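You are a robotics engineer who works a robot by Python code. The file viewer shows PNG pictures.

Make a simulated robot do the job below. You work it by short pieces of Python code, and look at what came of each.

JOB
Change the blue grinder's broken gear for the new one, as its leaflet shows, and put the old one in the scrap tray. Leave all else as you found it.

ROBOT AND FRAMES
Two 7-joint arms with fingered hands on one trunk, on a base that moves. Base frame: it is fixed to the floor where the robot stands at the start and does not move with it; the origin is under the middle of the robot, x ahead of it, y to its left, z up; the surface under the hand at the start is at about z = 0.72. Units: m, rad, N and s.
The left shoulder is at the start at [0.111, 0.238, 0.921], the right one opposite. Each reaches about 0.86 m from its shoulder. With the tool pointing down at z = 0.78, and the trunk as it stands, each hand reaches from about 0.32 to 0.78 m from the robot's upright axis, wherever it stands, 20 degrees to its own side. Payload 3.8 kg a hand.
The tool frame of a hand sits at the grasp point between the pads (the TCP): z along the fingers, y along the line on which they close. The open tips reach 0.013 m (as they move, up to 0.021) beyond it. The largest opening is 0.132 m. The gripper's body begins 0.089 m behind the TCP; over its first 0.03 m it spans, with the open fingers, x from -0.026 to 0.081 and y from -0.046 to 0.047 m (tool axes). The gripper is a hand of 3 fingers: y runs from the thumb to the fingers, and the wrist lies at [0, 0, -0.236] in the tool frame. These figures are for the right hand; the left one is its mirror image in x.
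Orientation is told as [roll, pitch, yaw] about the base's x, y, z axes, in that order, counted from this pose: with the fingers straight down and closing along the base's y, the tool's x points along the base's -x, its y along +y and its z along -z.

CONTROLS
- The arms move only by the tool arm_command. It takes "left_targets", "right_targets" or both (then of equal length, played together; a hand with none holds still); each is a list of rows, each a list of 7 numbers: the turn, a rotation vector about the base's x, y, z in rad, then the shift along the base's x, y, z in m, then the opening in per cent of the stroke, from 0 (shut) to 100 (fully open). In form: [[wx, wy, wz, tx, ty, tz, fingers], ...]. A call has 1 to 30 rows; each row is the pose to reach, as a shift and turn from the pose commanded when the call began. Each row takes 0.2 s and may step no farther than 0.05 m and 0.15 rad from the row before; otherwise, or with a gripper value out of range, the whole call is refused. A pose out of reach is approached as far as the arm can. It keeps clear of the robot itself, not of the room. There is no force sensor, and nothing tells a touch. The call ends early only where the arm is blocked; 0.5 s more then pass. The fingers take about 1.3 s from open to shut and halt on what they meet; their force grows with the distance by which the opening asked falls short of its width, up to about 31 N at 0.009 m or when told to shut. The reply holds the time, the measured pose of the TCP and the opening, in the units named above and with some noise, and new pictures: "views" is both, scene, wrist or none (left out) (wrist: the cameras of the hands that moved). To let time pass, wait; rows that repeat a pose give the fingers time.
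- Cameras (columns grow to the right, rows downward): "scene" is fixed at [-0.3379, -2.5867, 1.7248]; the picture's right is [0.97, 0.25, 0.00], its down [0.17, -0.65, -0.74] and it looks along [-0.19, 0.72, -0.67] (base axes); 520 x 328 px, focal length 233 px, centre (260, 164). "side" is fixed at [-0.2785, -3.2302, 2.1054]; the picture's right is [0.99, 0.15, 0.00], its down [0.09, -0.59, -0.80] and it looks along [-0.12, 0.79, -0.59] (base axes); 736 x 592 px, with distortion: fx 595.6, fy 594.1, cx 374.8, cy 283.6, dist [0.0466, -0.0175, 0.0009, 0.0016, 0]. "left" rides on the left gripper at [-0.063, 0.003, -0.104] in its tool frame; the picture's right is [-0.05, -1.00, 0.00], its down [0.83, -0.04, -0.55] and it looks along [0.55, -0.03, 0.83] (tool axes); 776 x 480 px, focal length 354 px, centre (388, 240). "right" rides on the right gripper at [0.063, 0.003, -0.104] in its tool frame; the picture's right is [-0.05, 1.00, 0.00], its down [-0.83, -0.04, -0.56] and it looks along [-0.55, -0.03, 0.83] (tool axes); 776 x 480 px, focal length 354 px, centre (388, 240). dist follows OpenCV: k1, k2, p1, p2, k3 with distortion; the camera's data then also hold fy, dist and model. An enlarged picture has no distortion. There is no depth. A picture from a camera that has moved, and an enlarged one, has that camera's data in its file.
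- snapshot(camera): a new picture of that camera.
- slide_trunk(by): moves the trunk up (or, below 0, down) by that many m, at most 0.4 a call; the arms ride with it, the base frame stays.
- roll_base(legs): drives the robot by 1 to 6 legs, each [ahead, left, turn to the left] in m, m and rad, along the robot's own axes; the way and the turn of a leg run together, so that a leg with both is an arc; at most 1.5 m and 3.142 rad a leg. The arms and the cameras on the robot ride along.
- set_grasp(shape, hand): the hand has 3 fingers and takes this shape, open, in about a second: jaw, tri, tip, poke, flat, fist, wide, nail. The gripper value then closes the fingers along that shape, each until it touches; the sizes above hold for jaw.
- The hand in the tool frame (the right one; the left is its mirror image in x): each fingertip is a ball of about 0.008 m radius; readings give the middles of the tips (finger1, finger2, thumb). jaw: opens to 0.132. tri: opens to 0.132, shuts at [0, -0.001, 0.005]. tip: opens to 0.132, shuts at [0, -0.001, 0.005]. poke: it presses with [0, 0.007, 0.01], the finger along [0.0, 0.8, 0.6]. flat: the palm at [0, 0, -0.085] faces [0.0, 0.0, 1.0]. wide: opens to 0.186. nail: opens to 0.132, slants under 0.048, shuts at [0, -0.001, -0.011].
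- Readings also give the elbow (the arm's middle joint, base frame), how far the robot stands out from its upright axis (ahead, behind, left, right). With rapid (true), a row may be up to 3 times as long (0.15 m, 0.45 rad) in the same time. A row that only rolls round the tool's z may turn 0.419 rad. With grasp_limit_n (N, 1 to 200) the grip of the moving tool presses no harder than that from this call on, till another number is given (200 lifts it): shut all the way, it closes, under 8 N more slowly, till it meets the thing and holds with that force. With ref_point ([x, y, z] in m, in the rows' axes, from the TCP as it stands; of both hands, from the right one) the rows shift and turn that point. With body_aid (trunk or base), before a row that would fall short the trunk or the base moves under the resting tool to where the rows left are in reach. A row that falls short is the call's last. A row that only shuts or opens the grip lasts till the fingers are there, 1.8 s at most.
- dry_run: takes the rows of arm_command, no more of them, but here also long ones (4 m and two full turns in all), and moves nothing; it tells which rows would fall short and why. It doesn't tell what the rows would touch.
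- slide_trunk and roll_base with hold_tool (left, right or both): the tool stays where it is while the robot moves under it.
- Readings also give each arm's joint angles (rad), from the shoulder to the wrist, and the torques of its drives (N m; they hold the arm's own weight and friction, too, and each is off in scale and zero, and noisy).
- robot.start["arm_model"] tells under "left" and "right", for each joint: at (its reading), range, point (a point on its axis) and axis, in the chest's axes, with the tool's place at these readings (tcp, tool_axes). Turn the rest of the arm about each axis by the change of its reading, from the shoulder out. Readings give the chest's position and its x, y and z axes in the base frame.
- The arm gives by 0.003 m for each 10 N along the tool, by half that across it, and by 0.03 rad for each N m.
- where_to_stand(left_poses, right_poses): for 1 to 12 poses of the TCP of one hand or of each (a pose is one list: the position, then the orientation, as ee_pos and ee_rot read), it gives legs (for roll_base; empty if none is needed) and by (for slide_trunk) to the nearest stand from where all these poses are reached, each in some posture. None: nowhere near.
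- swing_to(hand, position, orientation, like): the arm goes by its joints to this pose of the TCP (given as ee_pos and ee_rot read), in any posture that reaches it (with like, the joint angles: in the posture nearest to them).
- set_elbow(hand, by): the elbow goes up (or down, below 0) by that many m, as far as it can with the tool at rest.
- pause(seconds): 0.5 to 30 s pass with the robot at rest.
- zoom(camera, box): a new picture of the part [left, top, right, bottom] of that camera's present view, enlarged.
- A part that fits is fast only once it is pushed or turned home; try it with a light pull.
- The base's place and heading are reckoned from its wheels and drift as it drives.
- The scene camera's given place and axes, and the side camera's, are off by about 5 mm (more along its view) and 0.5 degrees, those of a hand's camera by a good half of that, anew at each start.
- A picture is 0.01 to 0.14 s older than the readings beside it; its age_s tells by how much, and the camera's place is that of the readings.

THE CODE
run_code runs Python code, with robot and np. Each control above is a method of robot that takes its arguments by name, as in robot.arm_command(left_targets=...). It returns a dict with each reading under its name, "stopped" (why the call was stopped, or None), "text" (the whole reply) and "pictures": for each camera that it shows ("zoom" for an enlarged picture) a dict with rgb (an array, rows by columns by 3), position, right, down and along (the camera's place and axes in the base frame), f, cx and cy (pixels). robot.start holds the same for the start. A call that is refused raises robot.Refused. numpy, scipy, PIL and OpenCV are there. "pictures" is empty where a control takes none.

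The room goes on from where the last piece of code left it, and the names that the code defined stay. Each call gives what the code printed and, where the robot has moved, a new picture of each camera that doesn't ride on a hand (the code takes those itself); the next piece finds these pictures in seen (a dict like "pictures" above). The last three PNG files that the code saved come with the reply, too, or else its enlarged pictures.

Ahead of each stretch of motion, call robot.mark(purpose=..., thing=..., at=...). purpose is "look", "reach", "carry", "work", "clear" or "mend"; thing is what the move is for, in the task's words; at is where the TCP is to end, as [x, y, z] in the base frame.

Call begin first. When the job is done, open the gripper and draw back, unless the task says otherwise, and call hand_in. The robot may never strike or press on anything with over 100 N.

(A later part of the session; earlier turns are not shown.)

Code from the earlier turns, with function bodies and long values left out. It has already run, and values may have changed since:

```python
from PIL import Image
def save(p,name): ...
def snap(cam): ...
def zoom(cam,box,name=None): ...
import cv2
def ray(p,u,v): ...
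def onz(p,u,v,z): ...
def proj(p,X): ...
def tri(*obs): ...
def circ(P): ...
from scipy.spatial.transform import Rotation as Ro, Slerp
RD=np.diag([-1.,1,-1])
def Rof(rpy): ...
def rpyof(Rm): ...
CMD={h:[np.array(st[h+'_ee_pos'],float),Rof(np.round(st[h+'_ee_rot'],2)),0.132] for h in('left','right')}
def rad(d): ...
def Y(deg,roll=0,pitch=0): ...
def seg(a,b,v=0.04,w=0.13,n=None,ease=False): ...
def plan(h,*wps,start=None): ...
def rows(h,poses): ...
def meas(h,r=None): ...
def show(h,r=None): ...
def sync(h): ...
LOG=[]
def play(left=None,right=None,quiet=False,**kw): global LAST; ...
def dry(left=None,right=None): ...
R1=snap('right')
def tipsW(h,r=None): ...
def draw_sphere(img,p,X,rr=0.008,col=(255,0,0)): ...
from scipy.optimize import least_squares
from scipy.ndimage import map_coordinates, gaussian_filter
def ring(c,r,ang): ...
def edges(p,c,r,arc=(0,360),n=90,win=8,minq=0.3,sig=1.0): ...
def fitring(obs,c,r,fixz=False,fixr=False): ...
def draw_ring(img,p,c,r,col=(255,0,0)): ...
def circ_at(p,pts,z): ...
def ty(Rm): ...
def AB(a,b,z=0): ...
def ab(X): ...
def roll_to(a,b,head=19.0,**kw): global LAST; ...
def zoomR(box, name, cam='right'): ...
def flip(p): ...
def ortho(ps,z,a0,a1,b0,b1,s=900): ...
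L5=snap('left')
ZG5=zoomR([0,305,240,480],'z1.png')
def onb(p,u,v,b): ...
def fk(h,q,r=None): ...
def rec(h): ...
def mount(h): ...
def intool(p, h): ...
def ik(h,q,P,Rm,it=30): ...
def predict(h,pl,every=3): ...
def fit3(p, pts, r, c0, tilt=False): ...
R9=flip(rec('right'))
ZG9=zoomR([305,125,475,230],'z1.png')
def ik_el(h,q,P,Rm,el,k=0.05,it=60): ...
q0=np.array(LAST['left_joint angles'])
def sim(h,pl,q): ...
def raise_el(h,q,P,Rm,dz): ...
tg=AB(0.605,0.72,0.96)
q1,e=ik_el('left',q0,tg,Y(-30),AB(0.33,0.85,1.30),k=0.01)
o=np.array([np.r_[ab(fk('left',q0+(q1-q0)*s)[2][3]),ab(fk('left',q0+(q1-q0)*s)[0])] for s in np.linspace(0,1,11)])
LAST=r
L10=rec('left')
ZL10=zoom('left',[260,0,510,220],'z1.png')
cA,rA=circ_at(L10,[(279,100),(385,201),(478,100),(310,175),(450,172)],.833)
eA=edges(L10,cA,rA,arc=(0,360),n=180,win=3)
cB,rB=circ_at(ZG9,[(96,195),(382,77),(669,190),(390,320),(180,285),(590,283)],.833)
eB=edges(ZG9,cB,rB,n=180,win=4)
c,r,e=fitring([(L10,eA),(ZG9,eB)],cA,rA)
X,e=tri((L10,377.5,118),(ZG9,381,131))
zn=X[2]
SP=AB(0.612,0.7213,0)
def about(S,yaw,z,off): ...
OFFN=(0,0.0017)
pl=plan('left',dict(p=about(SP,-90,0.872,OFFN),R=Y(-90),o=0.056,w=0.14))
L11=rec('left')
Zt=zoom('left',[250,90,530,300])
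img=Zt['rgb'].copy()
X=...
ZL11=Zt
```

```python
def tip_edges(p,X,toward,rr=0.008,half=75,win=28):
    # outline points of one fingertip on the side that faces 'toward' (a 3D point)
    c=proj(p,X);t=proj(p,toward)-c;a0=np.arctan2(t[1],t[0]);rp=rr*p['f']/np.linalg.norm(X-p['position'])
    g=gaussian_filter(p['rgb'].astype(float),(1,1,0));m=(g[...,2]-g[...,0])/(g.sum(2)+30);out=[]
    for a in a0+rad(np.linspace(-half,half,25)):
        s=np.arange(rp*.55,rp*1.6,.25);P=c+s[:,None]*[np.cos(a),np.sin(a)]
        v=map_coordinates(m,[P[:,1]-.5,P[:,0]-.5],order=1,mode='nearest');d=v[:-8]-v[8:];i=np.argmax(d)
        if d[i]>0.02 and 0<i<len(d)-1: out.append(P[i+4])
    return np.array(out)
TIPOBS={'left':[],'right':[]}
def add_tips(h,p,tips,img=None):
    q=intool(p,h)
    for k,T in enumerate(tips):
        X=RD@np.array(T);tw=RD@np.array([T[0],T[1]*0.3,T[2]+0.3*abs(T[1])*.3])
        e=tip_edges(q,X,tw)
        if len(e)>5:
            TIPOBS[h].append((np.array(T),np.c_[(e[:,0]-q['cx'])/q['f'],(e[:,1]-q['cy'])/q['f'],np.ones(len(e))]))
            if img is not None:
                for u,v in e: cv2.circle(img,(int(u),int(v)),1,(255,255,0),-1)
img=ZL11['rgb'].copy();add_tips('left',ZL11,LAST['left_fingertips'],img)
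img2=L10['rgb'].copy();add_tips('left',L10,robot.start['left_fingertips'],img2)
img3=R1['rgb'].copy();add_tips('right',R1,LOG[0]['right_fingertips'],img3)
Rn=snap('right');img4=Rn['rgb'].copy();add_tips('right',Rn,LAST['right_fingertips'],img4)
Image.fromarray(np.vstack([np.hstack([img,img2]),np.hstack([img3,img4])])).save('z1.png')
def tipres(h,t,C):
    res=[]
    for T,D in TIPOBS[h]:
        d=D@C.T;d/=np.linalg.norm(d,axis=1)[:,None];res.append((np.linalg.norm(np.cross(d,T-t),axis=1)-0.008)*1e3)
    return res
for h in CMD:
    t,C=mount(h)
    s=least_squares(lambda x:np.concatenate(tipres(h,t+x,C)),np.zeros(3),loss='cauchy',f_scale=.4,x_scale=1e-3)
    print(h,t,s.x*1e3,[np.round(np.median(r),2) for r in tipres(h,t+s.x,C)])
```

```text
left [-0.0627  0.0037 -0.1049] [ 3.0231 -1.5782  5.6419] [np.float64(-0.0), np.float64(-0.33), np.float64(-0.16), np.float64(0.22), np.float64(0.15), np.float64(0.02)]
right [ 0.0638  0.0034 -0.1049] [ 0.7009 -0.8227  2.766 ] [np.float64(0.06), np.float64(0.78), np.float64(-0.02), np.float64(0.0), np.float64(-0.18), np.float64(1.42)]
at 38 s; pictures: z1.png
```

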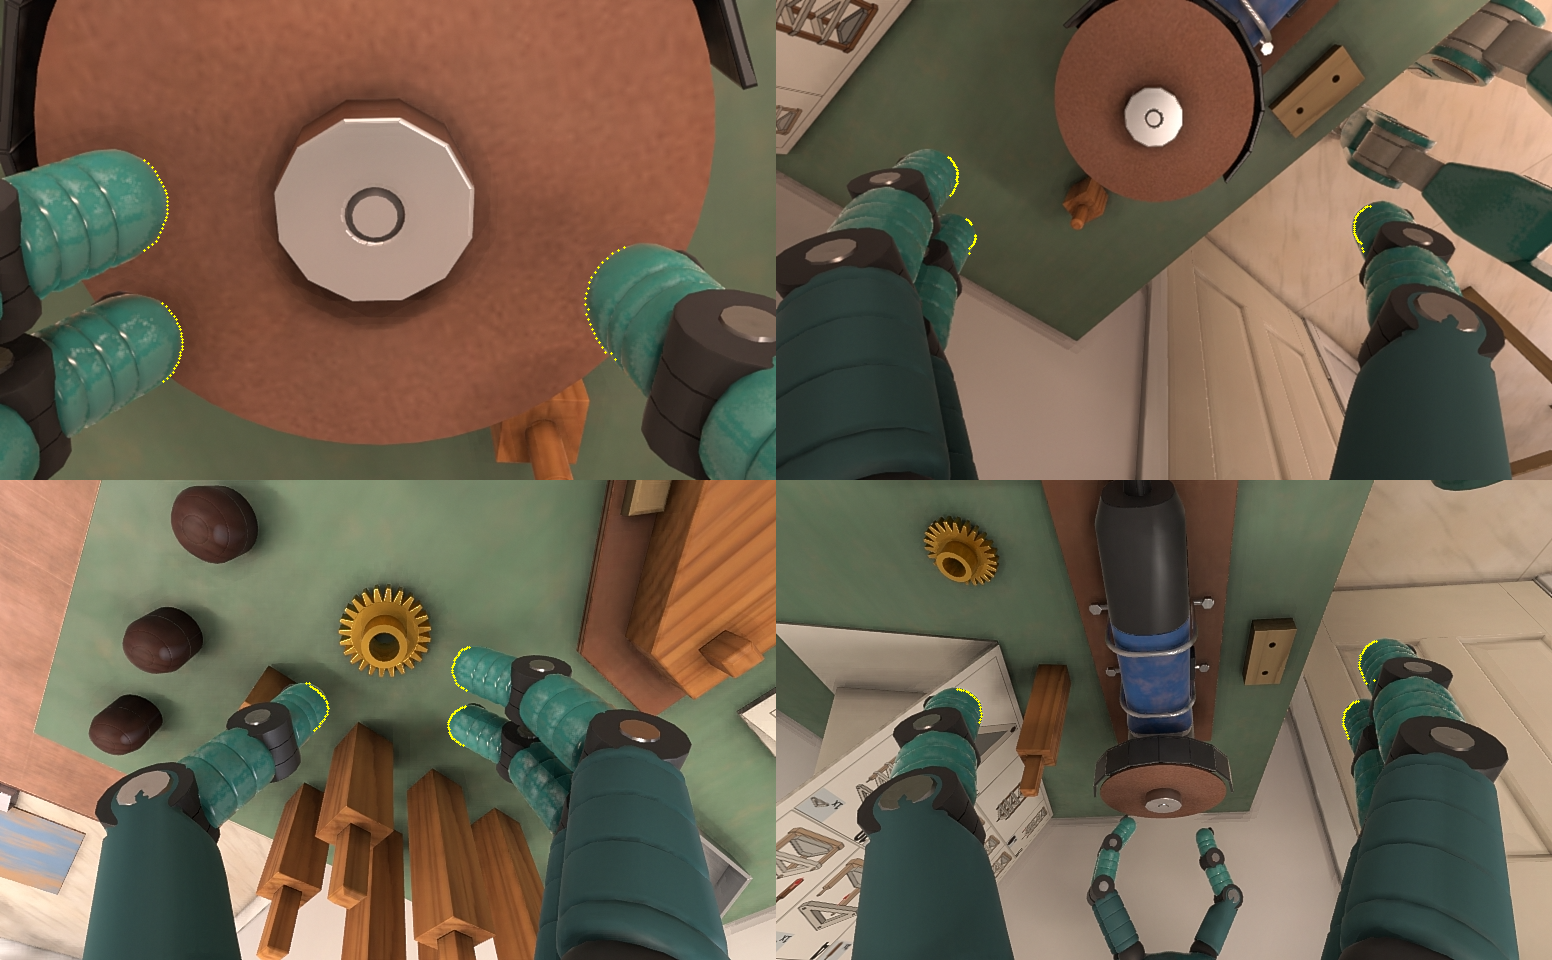

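```python
CAL={'left':[np.array([3.0,-1.6,5.6])*1e-3,np.zeros(3)],'right':[np.array([0.7,-0.8,2.8])*1e-3,np.zeros(3)]}
def toolof(p,h,flipped=None):
    # tool pose that belongs to the stated camera pose
    t,C=mount(h);Cw=np.c_[p['right'],p['down'],p['along']]
    if flipped: Cw=Cw*[-1,-1,1]
    Rm=Cw@C.T;return np.array(p['position'])-Rm@t,Rm
def cal(p,h,flipped=False,c=None):
    dt,dr=c or CAL[h];P,Rm=toolof(p,h,flipped);q=dict(p);q['position']=np.array(p['position'])+Rm@dt
    D=Ro.from_rotvec(Rm@dr).as_matrix()
    for k in('right','down','along'): q[k]=D@np.array(p[k])
    return q
obs=[(cal(ZL10,'left'),372,258),(cal(ZL11,'left'),375,215),(cal(ZG9,'right',True),381,131),(cal(ZG5,'right',True),155,174)]
X,e=tri(*obs);print(ab(X),e);X,e=tri(*obs[:2]);print(ab(X),e)
for o_ in obs: print(ab(onz(*o_,.8435)))
c,r,e=fitring([(cal(L10,'left'),eA),(cal(ZG9,'right',True),eB)],cA,rA);print('disc',ab(c),r,e)
for p,ee in((cal(L10,'left'),eA),(cal(ZG9,'right',True),eB)): c1,r1,e1=fitring([(p,ee)],c,r,fixz=True);print(ab(c1),r1,e1)
q=cal(ZL11,'left');c1,r1=circ_at(q,[(37,60),(45,190),(150,360),(375,444),(600,375),(705,200),(712,60)],.832);ee=edges(q,c1,r1,n=180,win=5)
print(fit3(q,ee,0.0625,c1),ab(fit3(q,ee,0.0625,c1)[0]),ab(fit3(cal(L10,'left'),eA,0.0625,c1)[0]),ab(fit3(cal(ZG9,'right',True),eB,0.0625,c1)[0]))
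save(L11,'l.png')
```

```text
[0.6107 0.722  0.84  ] [0.0007, 0.0011, 0.0007, 0.0014]
[0.61   0.722  0.8414] [0.0004, 0.0004]
[0.6106 0.7212 0.8435]
[0.6095 0.7214 0.8435]
[0.611  0.7146 0.8435]
[0.6103 0.7161 0.8435]
disc [0.6097 0.7221 0.8288] 0.06261790016497286 0.2769861762999364
[0.6097 0.7221 0.8288] 0.06262675846837354 0.10989321431913168
[0.6113 0.7225 0.8288] 0.06215370983979794 0.15224858888560067
(array([0.3412, 0.8831, 0.8278]), np.float64(0.07434515301911471)) [0.6101 0.7239 0.8278] [0.6097 0.722  0.8293] [0.6113 0.7243 0.828 ]
at 38 s; pictures: l.png
```

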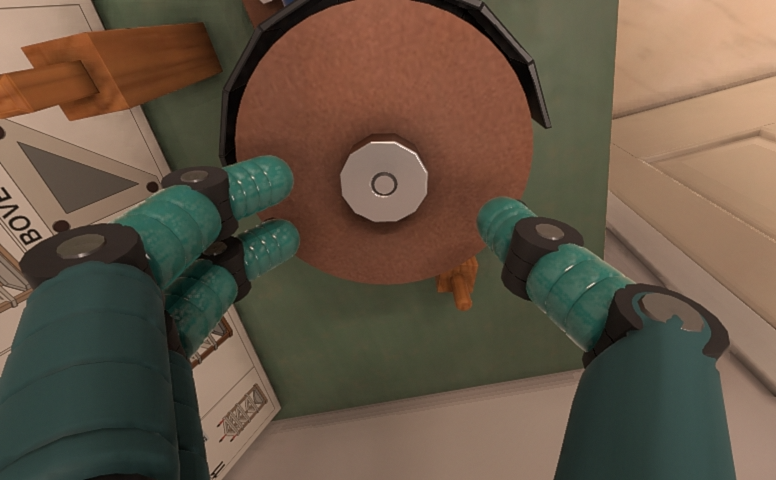

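```python
SP=AB(0.610,0.7228,0)
play(left=plan('left',dict(p=about(SP,-90,0.842,OFFN),o=0.05,v=0.015,ease=True)),quiet=True)
L12=rec('left');T12=LAST['left_fingertips'];Z12=zoom('left',[250,110,530,320]);show('left')
play(left=plan('left',dict(o=0.0,n=1)),grasp_limit_n=30)
L13=rec('left');Z13=zoom('left',[250,110,530,320],'z1.png');ZR13=zoomR([305,105,475,210],'z2.png')
print(LAST['text'])
```

```text
left t 39.1 pos [0.3399 0.8819 0.842 ] rpy [  0.   -0.1 -89.8] err mm [ 0.2 -0.1  0. ] rot [-0.1 -0.   0.2] w 0.0502
   q [2.218, 0.878, -1.97, 1.639, -1.222, 1.063, -2.763] tq [20.29, 2.81, 6.19, -0.63, 0.05, 0.0, 0.03] elb [0.0857, 0.9559, 1.2139] 
   tips [[-0.012, 0.0336, 0.0051], [0.0115, 0.0323, 0.0048], [0.0005, -0.0335, 0.004]]
left t 40.2 pos [0.3398 0.8822 0.8426] rpy [ -0.1   0.  -89.9] err mm [0.1 0.2 0.6] rot [-0.   0.1  0.1] w 0.0289
   q [2.22, 0.878, -1.97, 1.639, -1.22, 1.065, -2.765] tq [18.91, 2.37, 5.84, -0.52, 0.17, 0.09, 0.02] elb [0.0857, 0.9559, 1.2139] 
   tips [[-0.0127, 0.0259, 0.0056], [0.0127, 0.0252, 0.0064], [0.0005, -0.0232, 0.0043]]
time: 40.2
left_ee_pos: [0.3398, 0.8822, 0.8426]
left_ee_rot: [-0.001, 0.0, -1.569]
left_width: 0.0289
left_shape: jaw
left_fingertips: [[-0.0127, 0.0259, 0.0056], [0.0127, 0.0252, 0.0064], [0.0005, -0.0232, 0.0043]]
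left_joint angles: [2.22, 0.878, -1.97, 1.639, -1.22, 1.065, -2.765]
left_joint torques: [18.91, 2.37, 5.84, -0.52, 0.17, 0.09, 0.02]
left_elbow: [0.0857, 0.9559, 1.2139]
right_ee_pos: [0.4076, 0.6578, 0.9018]
right_ee_rot: [0.001, -0.349, 1.904]
right_width: 0.1321
right_shape: jaw
right_fingertips: [[0.0115, 0.0737, 0.0058], [-0.0121, 0.0738, 0.0064], [-0.0002, -0.076, 0.0035]]
right_joint angles: [1.878, 1.281, -1.398, 2.183, 1.634, -1.066, -1.471]
right_joint torques: [12.16, 6.45, 5.08, -0.58, 0.08, 0.37, 0.26]
right_elbow: [0.5269, 0.302, 1.1687]
left joints allow a turn about the tool's z of: [0.175, -6.109]
trunk travel left (down, up): [-0.406, 0.075]
robot x, y, heading: [0.0009, 0.4608, 0.682]
stands out: [0.588, 0.28, 0.408, 0.525]
chest position: [0.0261, 0.4824, 1.1083]
chest axes: [[0.7172, 0.5769, -0.3908], [-0.6268, 0.7792, 0.0], [0.3045, 0.2449, 0.9205]]
at 40 s; pictures: scene, side, z1.png, z2.png
```

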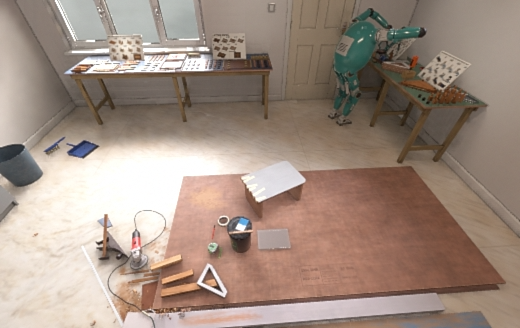

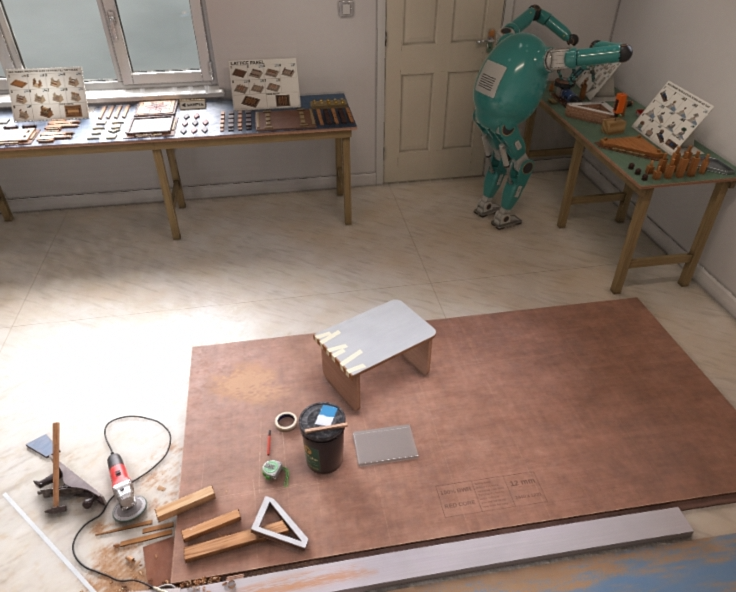

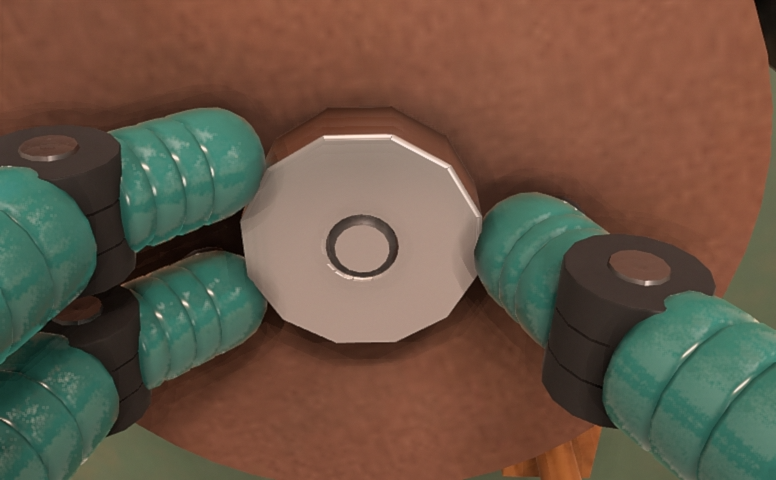

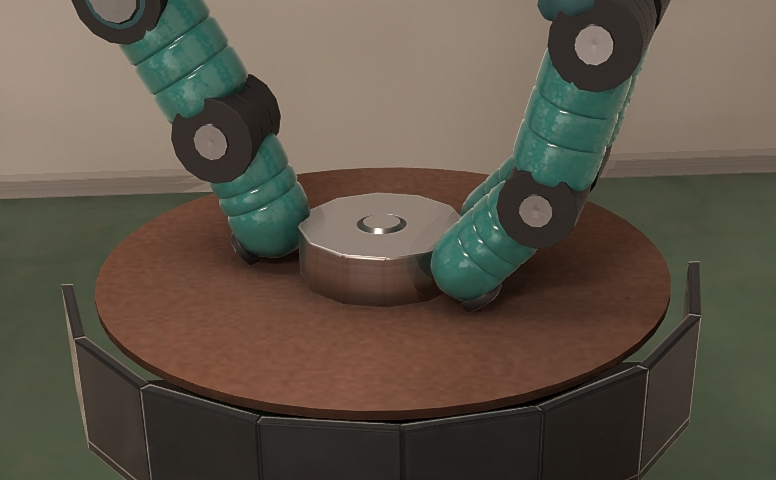

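```python
def tcal(p,h,flipped=False):
    # calibrated picture in the tool-fixed frame (fingers down, yaw 0, TCP at origin)
    t,C=mount(h);dt,dr=CAL[h];C=RD@Ro.from_rotvec(dr).as_matrix()@C;s=-1 if flipped else 1
    q=dict(p);q['position']=RD@(t+dt);q['right'],q['down'],q['along']=s*C[:,0],s*C[:,1],C[:,2];return q
print('nut centre in tool',RD@onz(tcal(Z13,'left'),362,247,-0.002))
def turn(h,S,y0,y1,z0,z1,off,step=17,o=None,soft=True):
    n=int(np.ceil(abs(y1-y0)/step));s=np.arange(1,n+1)/n
    if soft:
        v=np.ones(n+2);v[0]=.35;v[1]=.7;v[-1]=.5;s=np.cumsum(v)/v.sum()
    w0=CMD[h][2];o=w0 if o is None else o
    return [[about(S,y0+(y1-y0)*k,z0+(z1-z0)*k,off),Y(y0+(y1-y0)*k),w0+(o-w0)*min(1,k*3)] for k in s]
OFFN=(0,0.0024);SP=CMD['left'][0]+Y(-90)@np.r_[OFFN,0];print(ab(SP))
robot.mark(purpose='work',thing='nut (unscrew)',at=list(about(SP,70,0.843,OFFN)))
try:
    play(left=turn('left',SP,-90,70,0.8422,0.8432,OFFN))
except robot.Refused as e: print('refused',e)
L14=rec('left');Z14=zoom('left',[250,110,530,320],'z1.png');ZR14=zoomR([305,105,475,210],'z2.png');save(L14,'l.png')
```

```text
nut centre in tool [-0.0007  0.0016  0.002 ]
[0.6107 0.7226 0.842 ]
left t 43.1 pos [0.3454 0.8789 0.8431] rpy [ 0.2  0.  70.1] err mm [ 1.  -2.3 -0.1] rot [0.1 0.2 0.1] w 0.0222
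   q [2.361, 0.778, -2.203, 1.614, -1.021, 0.913, -0.063] tq [21.3, 4.25, 3.6, -2.64, -0.82, 0.78, -0.02] elb [0.1036, 0.923, 1.2458] 
   tips [[-0.0119, 0.0233, 0.0043], [0.0123, 0.0195, 0.0044], [-0.0001, -0.0166, 0.0035]]
at 43 s; pictures: scene, side, z1.png, z2.png, l.png
```

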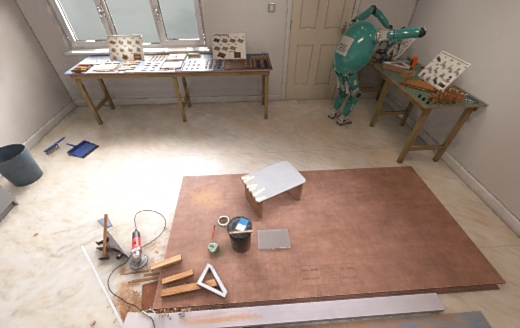

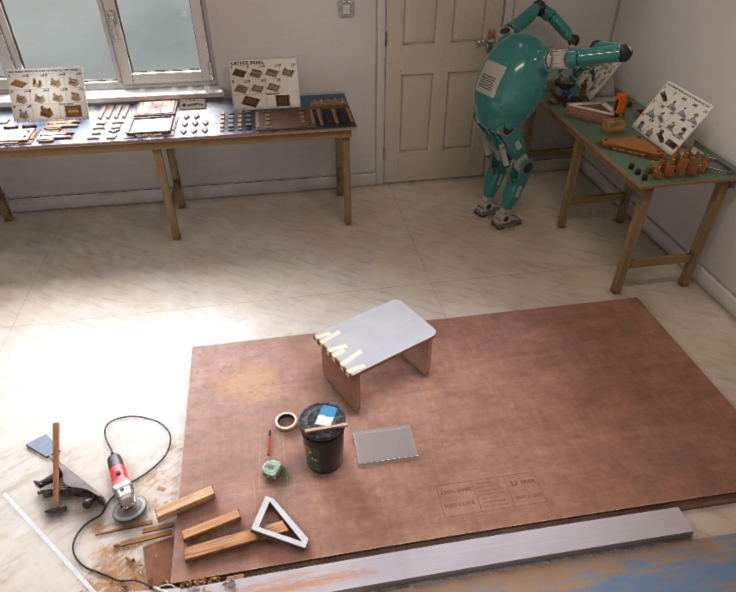

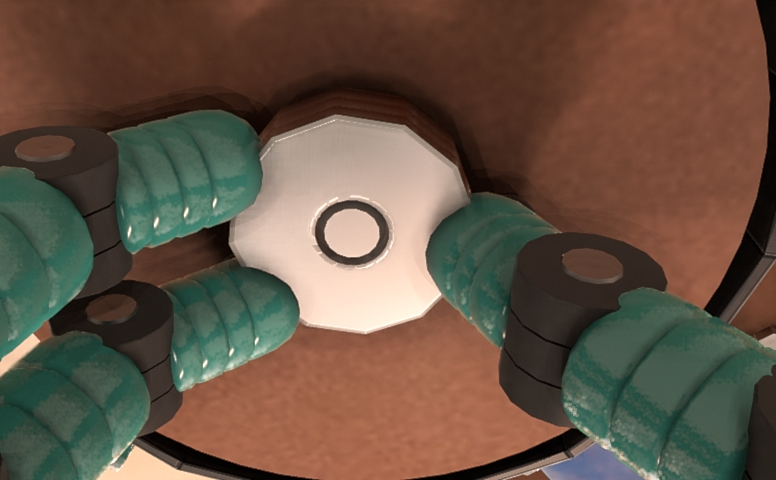

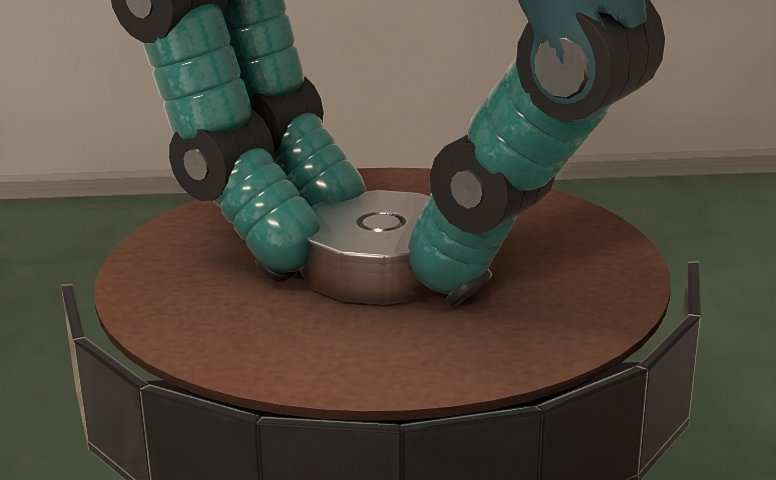

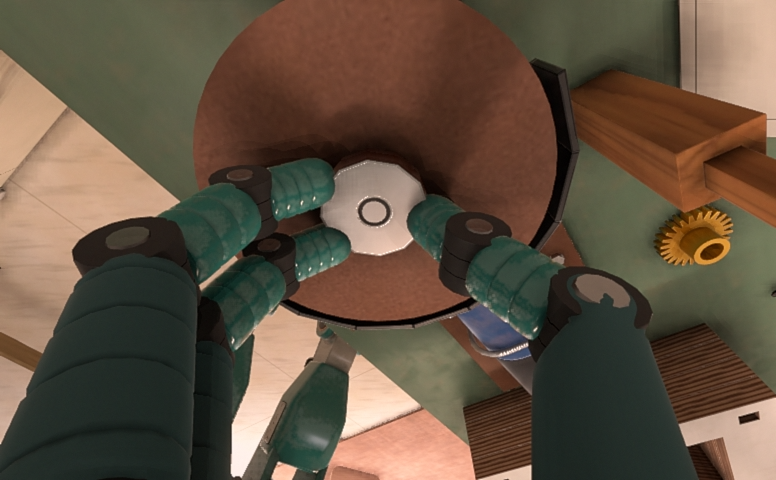

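```python
obs=[(cal(ZL10,'left'),372,258),(cal(ZL11,'left'),375,215),(cal(Z13,'left'),362,248),(cal(Z14,'left'),352,233)]
X,e=tri(*obs);print(ab(X),e)
for o_ in obs: print(ab(onz(*o_,X[2])))
print('nut in tool',RD@onz(tcal(Z14,'left'),352,233,X[2]-0.8431))
for p in (L12,L13,L14):
    q=cal(p,'left');c1=np.r_[X[:2],.8285];ee=edges(q,c1,.0625,n=240,win=6);x,e=fit3(q,ee,.0625,c1);print('disc',ab(x),e,'tool',ab(toolof(p,'left')[0]),ab(p['tool'][0]),ab(p['cmd'][0]))
def nut_top(Zr,guess):
    q=cal(Zr,'right',True);c1=np.r_[X[:2],guess];best=None
    return q
a=ZR13['rgb'].astype(float).mean(2);b=ZR14['rgb'].astype(float).mean(2)
Image.fromarray(np.hstack([ZR13['rgb'][180:320,310:450],ZR14['rgb'][180:320,310:450]])).resize((1120,560),Image.BICUBIC).save('z1.png')
```

```text
[0.6102 0.7227 0.8395] [0.0007, 0.0005, 0.001, 0.0014]
[0.61   0.7221 0.8395]
[0.61   0.7232 0.8395]
[0.6095 0.7234 0.8395]
[0.6116 0.7223 0.8395]
nut in tool [-0.002   0.0032  0.0036]
disc [0.6091 0.7232 0.8286] 0.10023440823782662 tool [0.6078 0.7236 0.8423] [0.6085 0.7232 0.842 ] [0.6084 0.7234 0.842 ]
disc [0.6095 0.7234 0.8285] 0.09343622519263073 tool [0.6078 0.7237 0.8428] [0.6085 0.7235 0.8426] [0.6084 0.7234 0.842 ]
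disc [0.6116 0.7221 0.829 ] 0.11779181080340262 tool [0.6127 0.7186 0.8429] [0.6127 0.7186 0.8431] [0.6125 0.7211 0.8432]
at 43 s; pictures: z1.png
```

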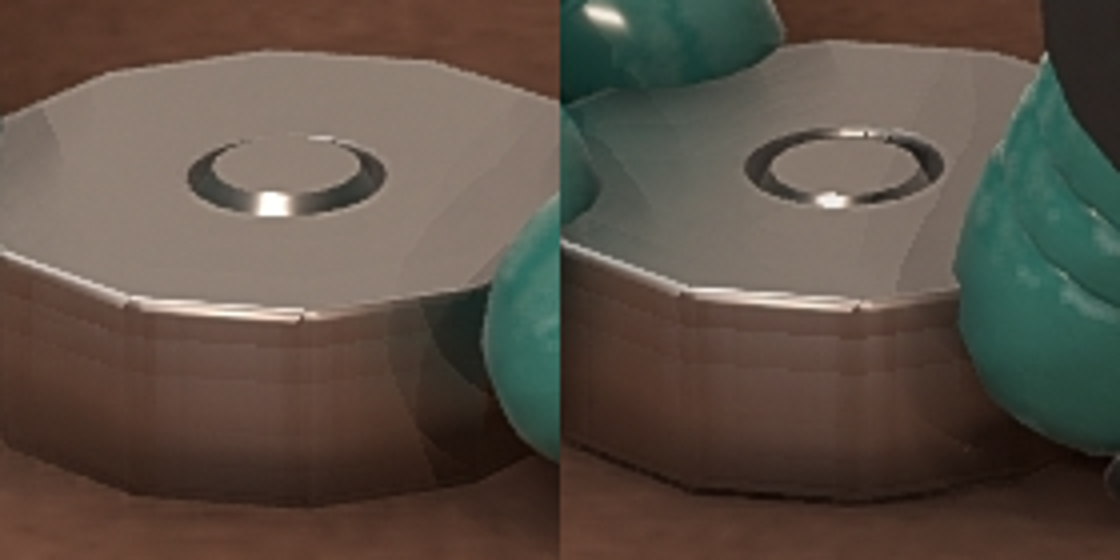

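```python
SP=AB(0.6105,0.7228,0);OFFN=(-0.0008,0.003)
play(left=turn('left',SP,70,240,0.8428,0.8436,OFFN,step=20),grasp_limit_n=10)
L15=rec('left');Z15=zoom('left',[250,110,530,320],'z1.png');ZR15=zoomR([305,105,475,210],'z2.png')
```

```text
left t 45.6 pos [0.34   0.8846 0.8442] rpy [   0.1    0.1 -119.9] err mm [0.3 0.2 0.6] rot [ 0.  -0.2  0.1] w 0.022
   q [2.429, 0.757, -2.311, 1.625, -0.925, 0.848, 2.838] tq [19.04, 1.46, 6.83, -0.64, 1.04, -0.09, 0.07] elb [0.1057, 0.914, 1.2633] 
   tips [[-0.0116, 0.0248, 0.0055], [0.012, 0.0205, 0.0042], [0.0009, -0.0173, 0.0048]]
at 46 s; pictures: scene, side, z1.png, z2.png
```

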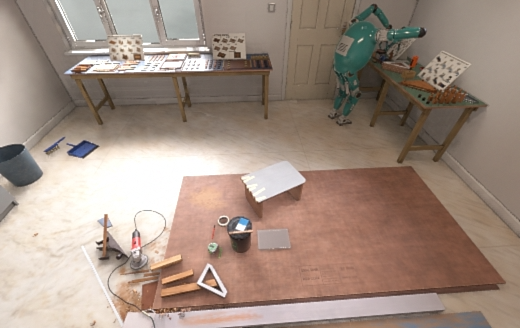

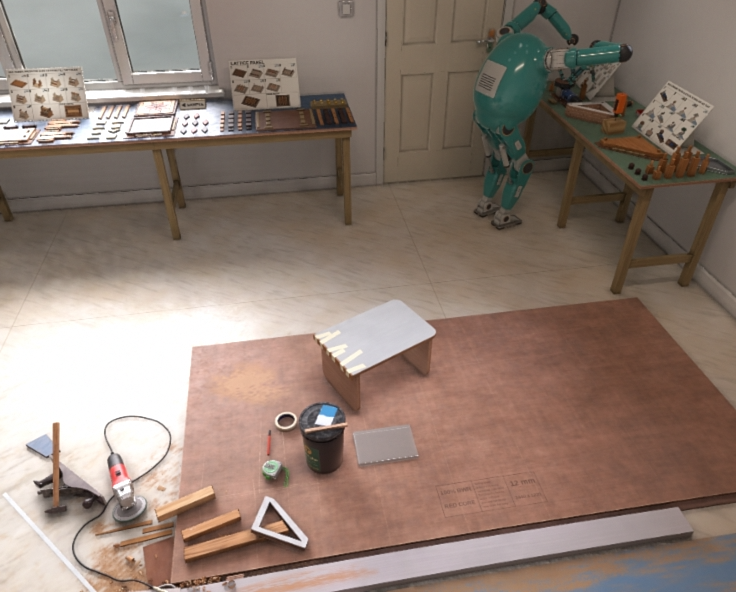

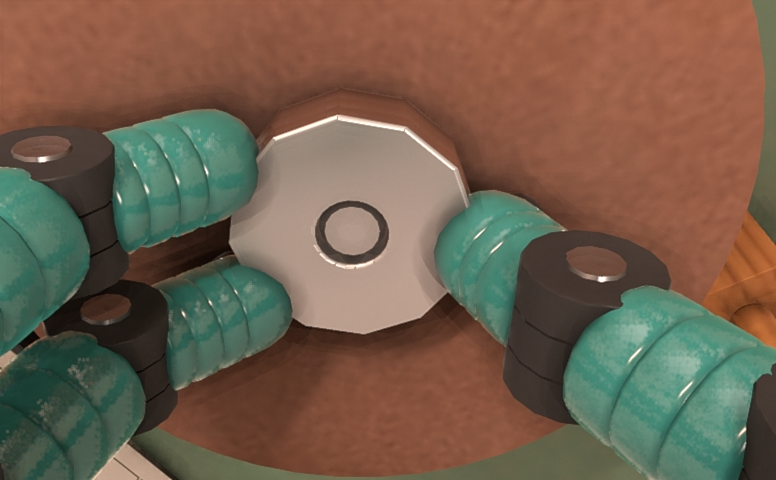

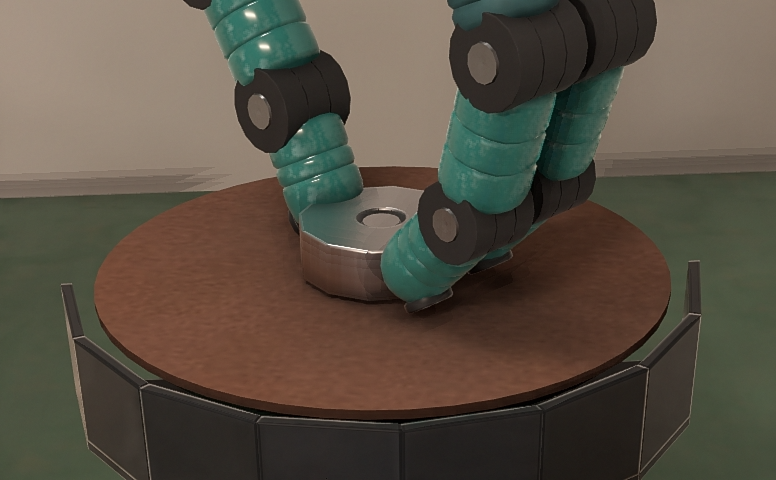

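```python
def nut_rise(Zr,guess):
    # height of the nut's top from its bore edge, as the right camera sees it
    q=cal(Zr,'right',True);g=gaussian_filter(q['rgb'].astype(float).mean(2),.7);gy,gx=np.gradient(g);G=np.hypot(gx,gy);best=[]
    ang=np.linspace(0,2*np.pi,60,endpoint=False)
    for z in np.arange(guess-.002,guess+.004,.0001):
        uv=proj(q,ring(np.r_[NC[:2],z],NR,ang));best.append((np.sqrt(map_coordinates(G,[uv[:,1]-.5,uv[:,0]-.5],order=1)).mean(),z))
    return max(best)[1]-NC[2]
q=cal(ZR13,'right',True);NC,NR=circ_at(q,[(357,223.5),(406,223.5),(381,234),(381,213.5)],0.8395);print(NR,[round(nut_rise(z,0.8395)*1e3,2) for z in(ZR13,ZR14,ZR15)])
OFFN=(0,0.0027);rise=0.0012;NLOG=[]
def stroke_out(rise,bias=0.0007):
    z=0.8418+rise
    play(left=plan('left',dict(o=0.046,n=1)),quiet=True)
    play(left=turn('left',SP,240,-95,CMD['left'][0][2],z,OFFN,step=23),quiet=True)
    play(left=plan('left',dict(o=0.0,n=1)),grasp_limit_n=10,quiet=True)
    ok=play(left=turn('left',SP,-95,240,z,z+0.0014+bias,OFFN,step=22))
    Zr=zoomR([305,105,475,210],'z2.png');zoom('left',[250,110,530,320],'z1.png');r=nut_rise(Zr,0.8395+rise+.001);NLOG.append((r,Zr));print('rise mm',round(r*1e3,2));return r
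rise=stroke_out(rise)
```

```text
0.005347166679890389 [np.float64(-0.1), np.float64(0.1), np.float64(1.2)]
left t 55.7 pos [0.3404 0.8843 0.8437] rpy [   0.3    0.1 -120.1] err mm [ 0.8  0.8 -1.4] rot [-0.  -0.3 -0.1] w 0.0267
   q [2.412, 0.773, -2.279, 1.635, -0.965, 0.86, 2.862] tq [22.34, 2.97, 5.03, -1.8, 0.03, 0.44, 0.04] elb [0.1034, 0.9179, 1.2598] 
   tips [[-0.0126, 0.0231, 0.0055], [0.0114, 0.0232, 0.0053], [-0.0003, -0.0199, 0.0039]]
rise mm 2.5
at 56 s; pictures: scene, side, z2.png, z1.png
```

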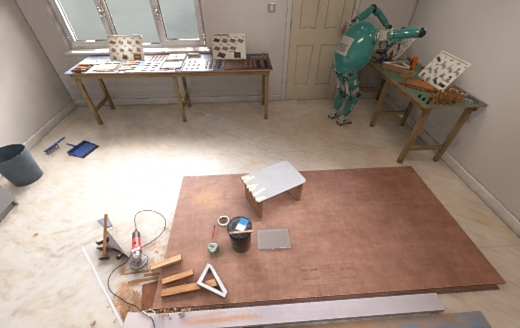

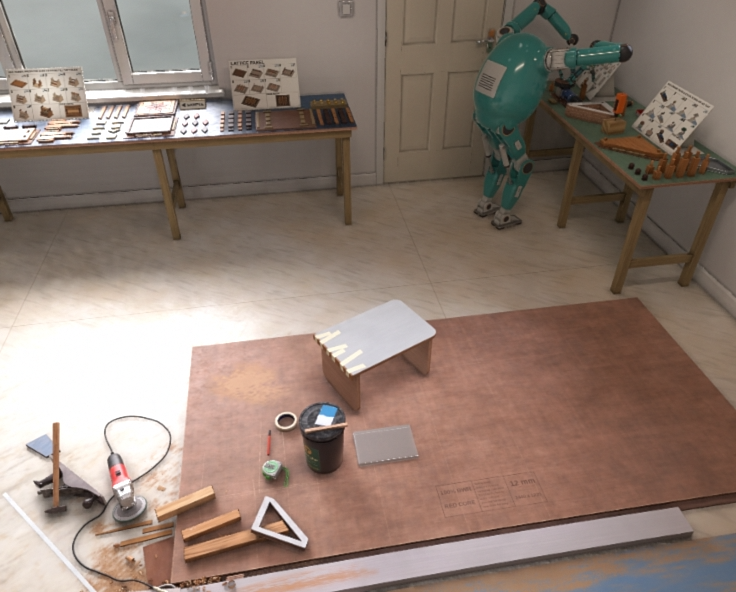

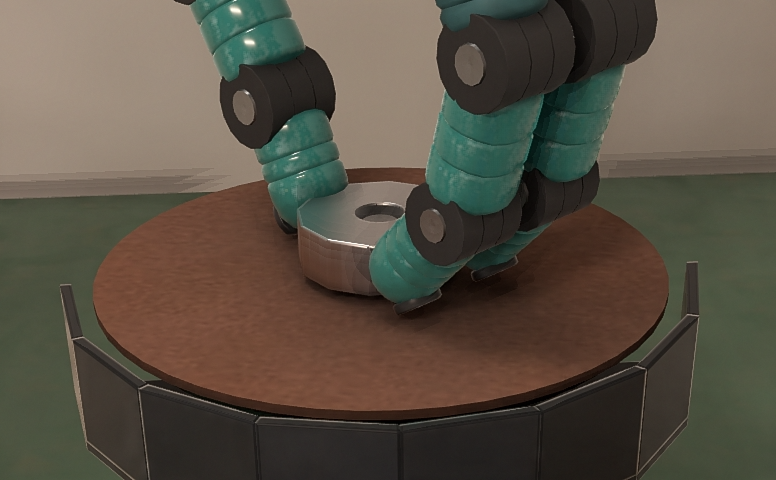

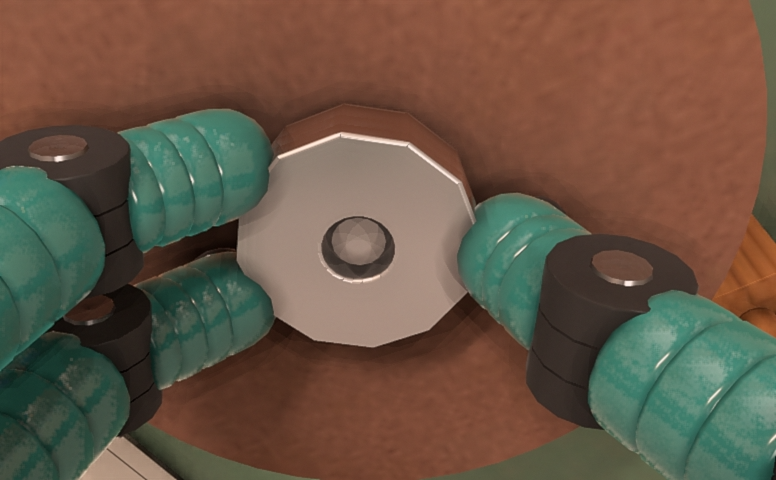

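```python
for i in range(3):
    r=stroke_out(rise);d=r-rise;rise=r
    if not 0.001<d<0.00175: break
```

```text
left t 65.9 pos [0.34   0.8821 0.8465] rpy [   0.3   -0.2 -119.8] err mm [ 0.4 -1.4  0.1] rot [-0.3 -0.2  0.2] w 0.0275
   q [2.405, 0.773, -2.274, 1.632, -0.963, 0.866, 2.864] tq [22.67, 3.81, 4.95, -2.9, -0.57, 0.12, 0.05] elb [0.1028, 0.9193, 1.2611] 
   tips [[-0.0122, 0.022, 0.0049], [0.0122, 0.0233, 0.0058], [-0.0004, -0.0214, 0.0043]]
rise mm 3.9
left t 76.3 pos [0.3407 0.8841 0.8475] rpy [   0.2    0.  -119.6] err mm [ 1.1  0.6 -0.3] rot [-0.1 -0.1  0.4] w 0.0274
   q [2.403, 0.787, -2.251, 1.634, -0.983, 0.887, 2.88] tq [20.91, 2.96, 4.68, -0.92, -0.01, 0.52, 0.07] elb [0.0989, 0.92, 1.2575] 
   tips [[-0.012, 0.0231, 0.0047], [0.0117, 0.0221, 0.0052], [0.0006, -0.022, 0.004]]
rise mm 5.3
left t 86.9 pos [0.3394 0.8823 0.8483] rpy [   0.1    0.1 -120. ] err mm [-0.2 -1.2 -0.9] rot [-0.  -0.1  0. ] w 0.0268
   q [2.403, 0.796, -2.239, 1.637, -0.993, 0.899, 2.882] tq [20.52, 2.73, 5.75, -2.27, -0.13, 0.3, -0.06] elb [0.0985, 0.9228, 1.2579] 
   tips [[-0.0126, 0.0222, 0.0055], [0.0122, 0.023, 0.0054], [-0.0004, -0.0206, 0.0041]]
rise mm 7.7
at 87 s; pictures: scene, side, z2.png, z1.png
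```

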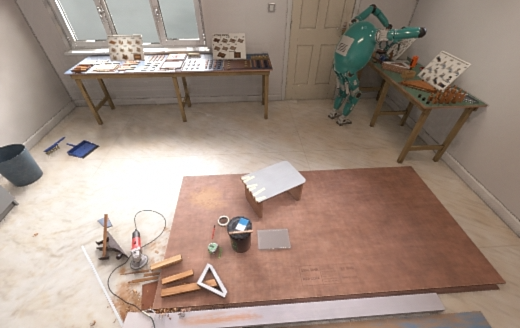

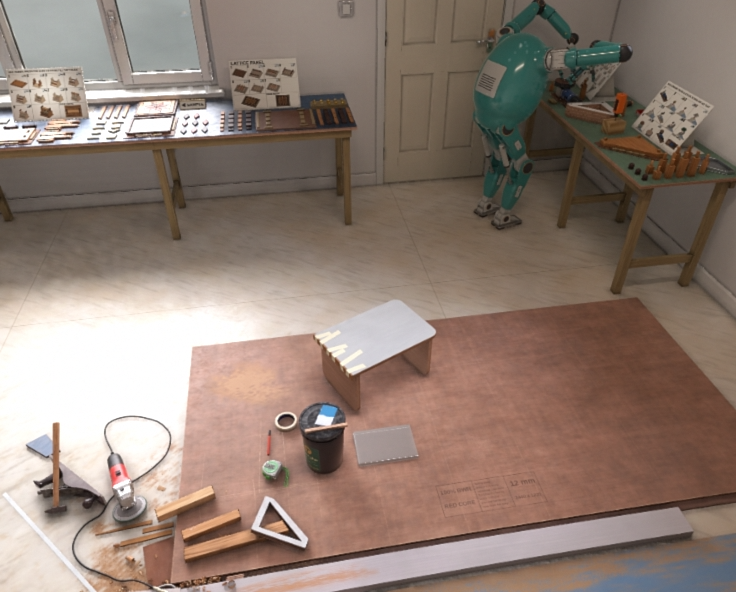

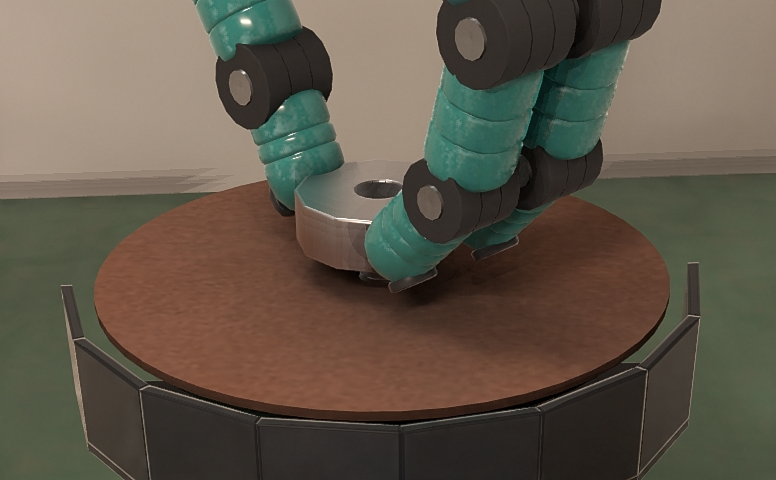

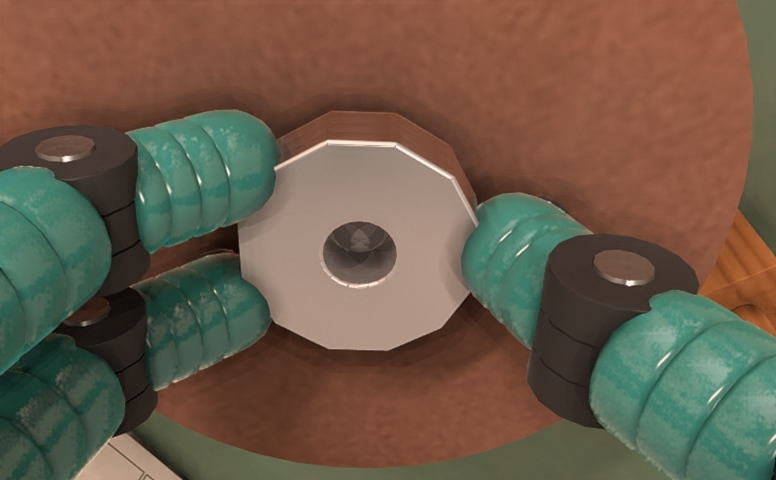

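```python
robot.mark(purpose='carry',thing='nut',at=list(AB(0.51,0.78,0.735)))
play(left=plan('left',dict(d=[0,0,0.004],n=2)))
Zr=zoomR([305,105,475,210],'z2.png');ZN16=zoom('left',[250,110,530,320],'z1.png');print(nut_rise(Zr,0.8395+rise+.002))
```

```text
left t 87.6 pos [0.3401 0.8831 0.8537] rpy [   0.1   -0.1 -120.2] err mm [ 0.5 -0.4  0.5] rot [-0.1 -0.  -0.2] w 0.0268
   q [2.409, 0.799, -2.236, 1.637, -0.99, 0.908, 2.875] tq [21.88, 2.9, 6.36, -2.11, 0.06, 0.06, -0.05] elb [0.0948, 0.9238, 1.2583] 
   tips [[-0.0126, 0.0222, 0.0055], [0.0122, 0.023, 0.0054], [-0.0004, -0.0206, 0.0041]]
0.01159999999999839
at 88 s; pictures: scene, side, z2.png, z1.png
```

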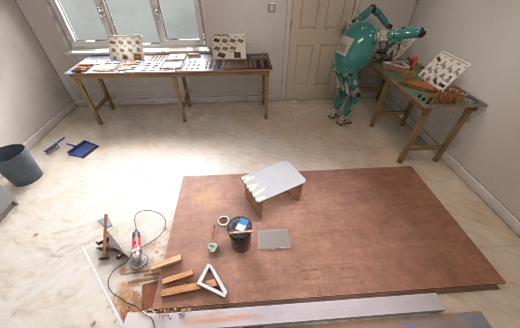

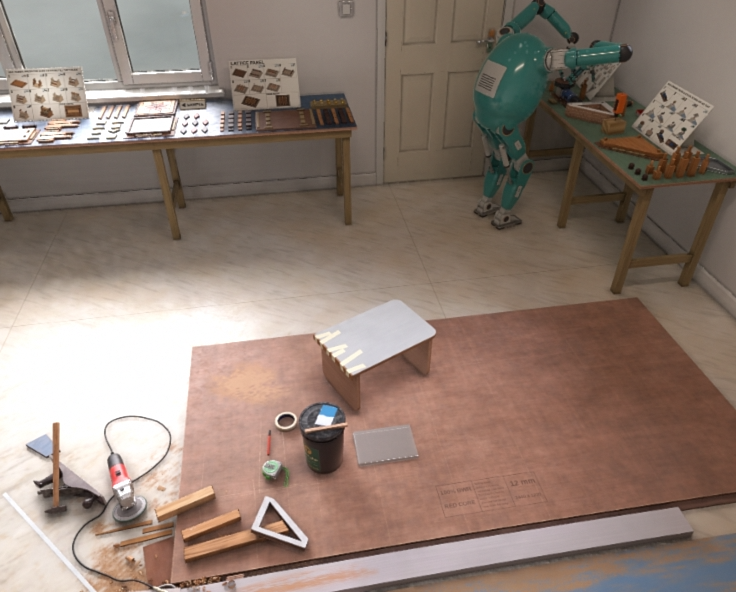

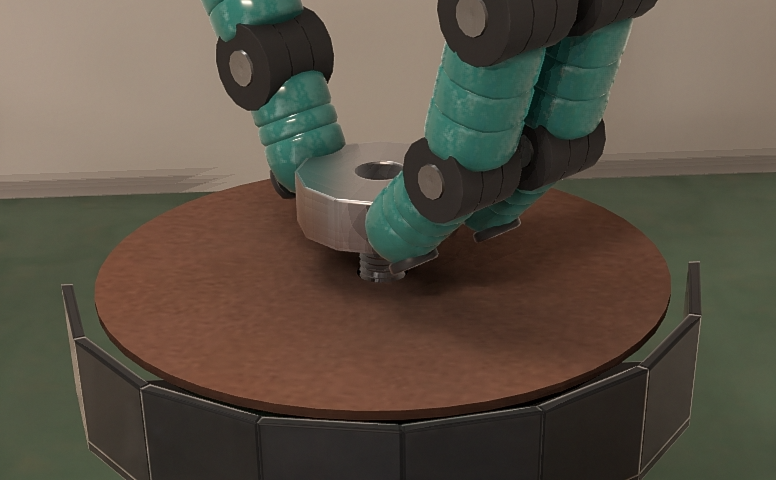

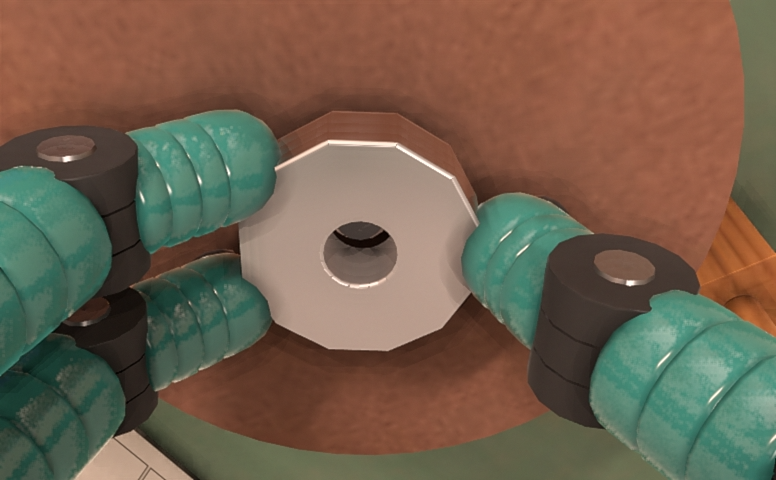

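```python
NUTH=0.0131
pl=plan('left',dict(z=0.872,v=0.015),dict(p=AB(0.56,0.77,0.885),R=Y(200,0,8)),dict(p=AB(0.495,0.815,0.85),R=Y(170,0,20)),dict(p=AB(0.49,0.82,0.778),R=Y(160,0,30),v=0.03))
predict('left',pl,3);dry(left=pl)
P,Rm,_=pl[-1];print('cam',ab(P+Rm@mount('left')[0]),'wrist',ab(P-Rm[:,2]*.236))
```

```text
0 [0.6087 0.7248 0.8626] [ 2.42  0.81 -2.23  1.64 -0.98  0.93  2.87] elb [0.389 0.841 1.265] 0.0000
3 [0.5925 0.7399 0.8763] [ 2.48  0.89 -2.27  1.76 -1.05  0.88  2.69] elb [0.366 0.857 1.282] 0.0000
6 [0.5681 0.7625 0.8828] [ 2.55  1.02 -2.33  1.92 -1.18  0.8   2.42] elb [0.333 0.883 1.295] 0.0000
9 [0.534 0.788 0.871] [ 2.58  1.2  -2.43  2.1  -1.38  0.65  2.16] elb [0.285 0.922 1.29 ] 0.0000
12 [0.495 0.815 0.85 ] [ 2.56  1.44 -2.54  2.2  -1.52  0.52  1.75] elb [0.221 0.964 1.262] 0.0000
15 [0.49  0.82  0.778] [ 2.26  1.45 -2.53  2.11 -1.5   0.16  1.37] elb [0.23  0.98  1.215] 0.0000
every row is in reach
left fingertips at the last pose, as now bent (base frame): [[0.181, 0.917, 0.768], [0.201, 0.909, 0.78], [0.205, 0.954, 0.775]]
cam [0.4052 0.8846 0.8377] wrist [0.3983 0.8943 0.9824]
at 88 s; pictures: scene, side
```

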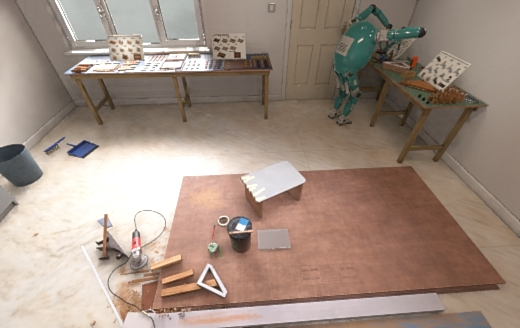

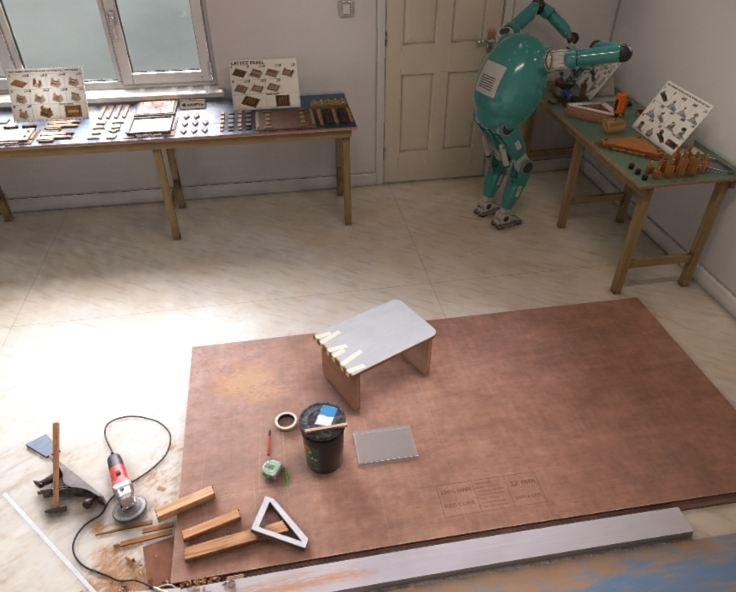

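```python
pl=plan('left',dict(z=0.872,v=0.015),dict(p=AB(0.56,0.76,0.882),R=Y(200,0,6)),dict(p=AB(0.508,0.795,0.85),R=Y(168,0,15)),dict(p=AB(0.503,0.80,0.772),R=Y(155,0,23),v=0.03))
o=sim('left',pl,LAST['left_joint angles']);print(o[o[:,1].argmax()].round(3))
play(left=pl)
print(ab(np.array(LAST['left_elbow'])))
L17=flip(rec('left'));save(L17,'l.png')
ZL17=zoomR([220,0,580,200],'z1.png','left')
ZR17=zoomR([305,105,475,210],'z2.png')
```

```text
[ 0.273  0.963  1.22   0.     2.26   1.308 -2.469  2.07  -1.483  0.287  1.415]
left t 91.3 pos [0.2143 0.9191 0.7723] rpy [ -0.2  23.2 155.2] err mm [-0.8 -1.1  0.3] rot [ 0.1 -0.3  0.3] w 0.0268
   q [2.004, 1.421, -2.133, 2.082, -1.614, 0.466, 1.463] tq [15.43, 2.58, 6.8, 0.54, -0.07, -0.32, 0.03] elb [-0.0883, 1.0098, 1.1835] 
   tips [[-0.0126, 0.0222, 0.0055], [0.0122, 0.023, 0.0054], [-0.0004, -0.0206, 0.0041]]
[0.2453 0.9835 1.1835]
at 91 s; pictures: scene, side, l.png, z1.png, z2.png
```

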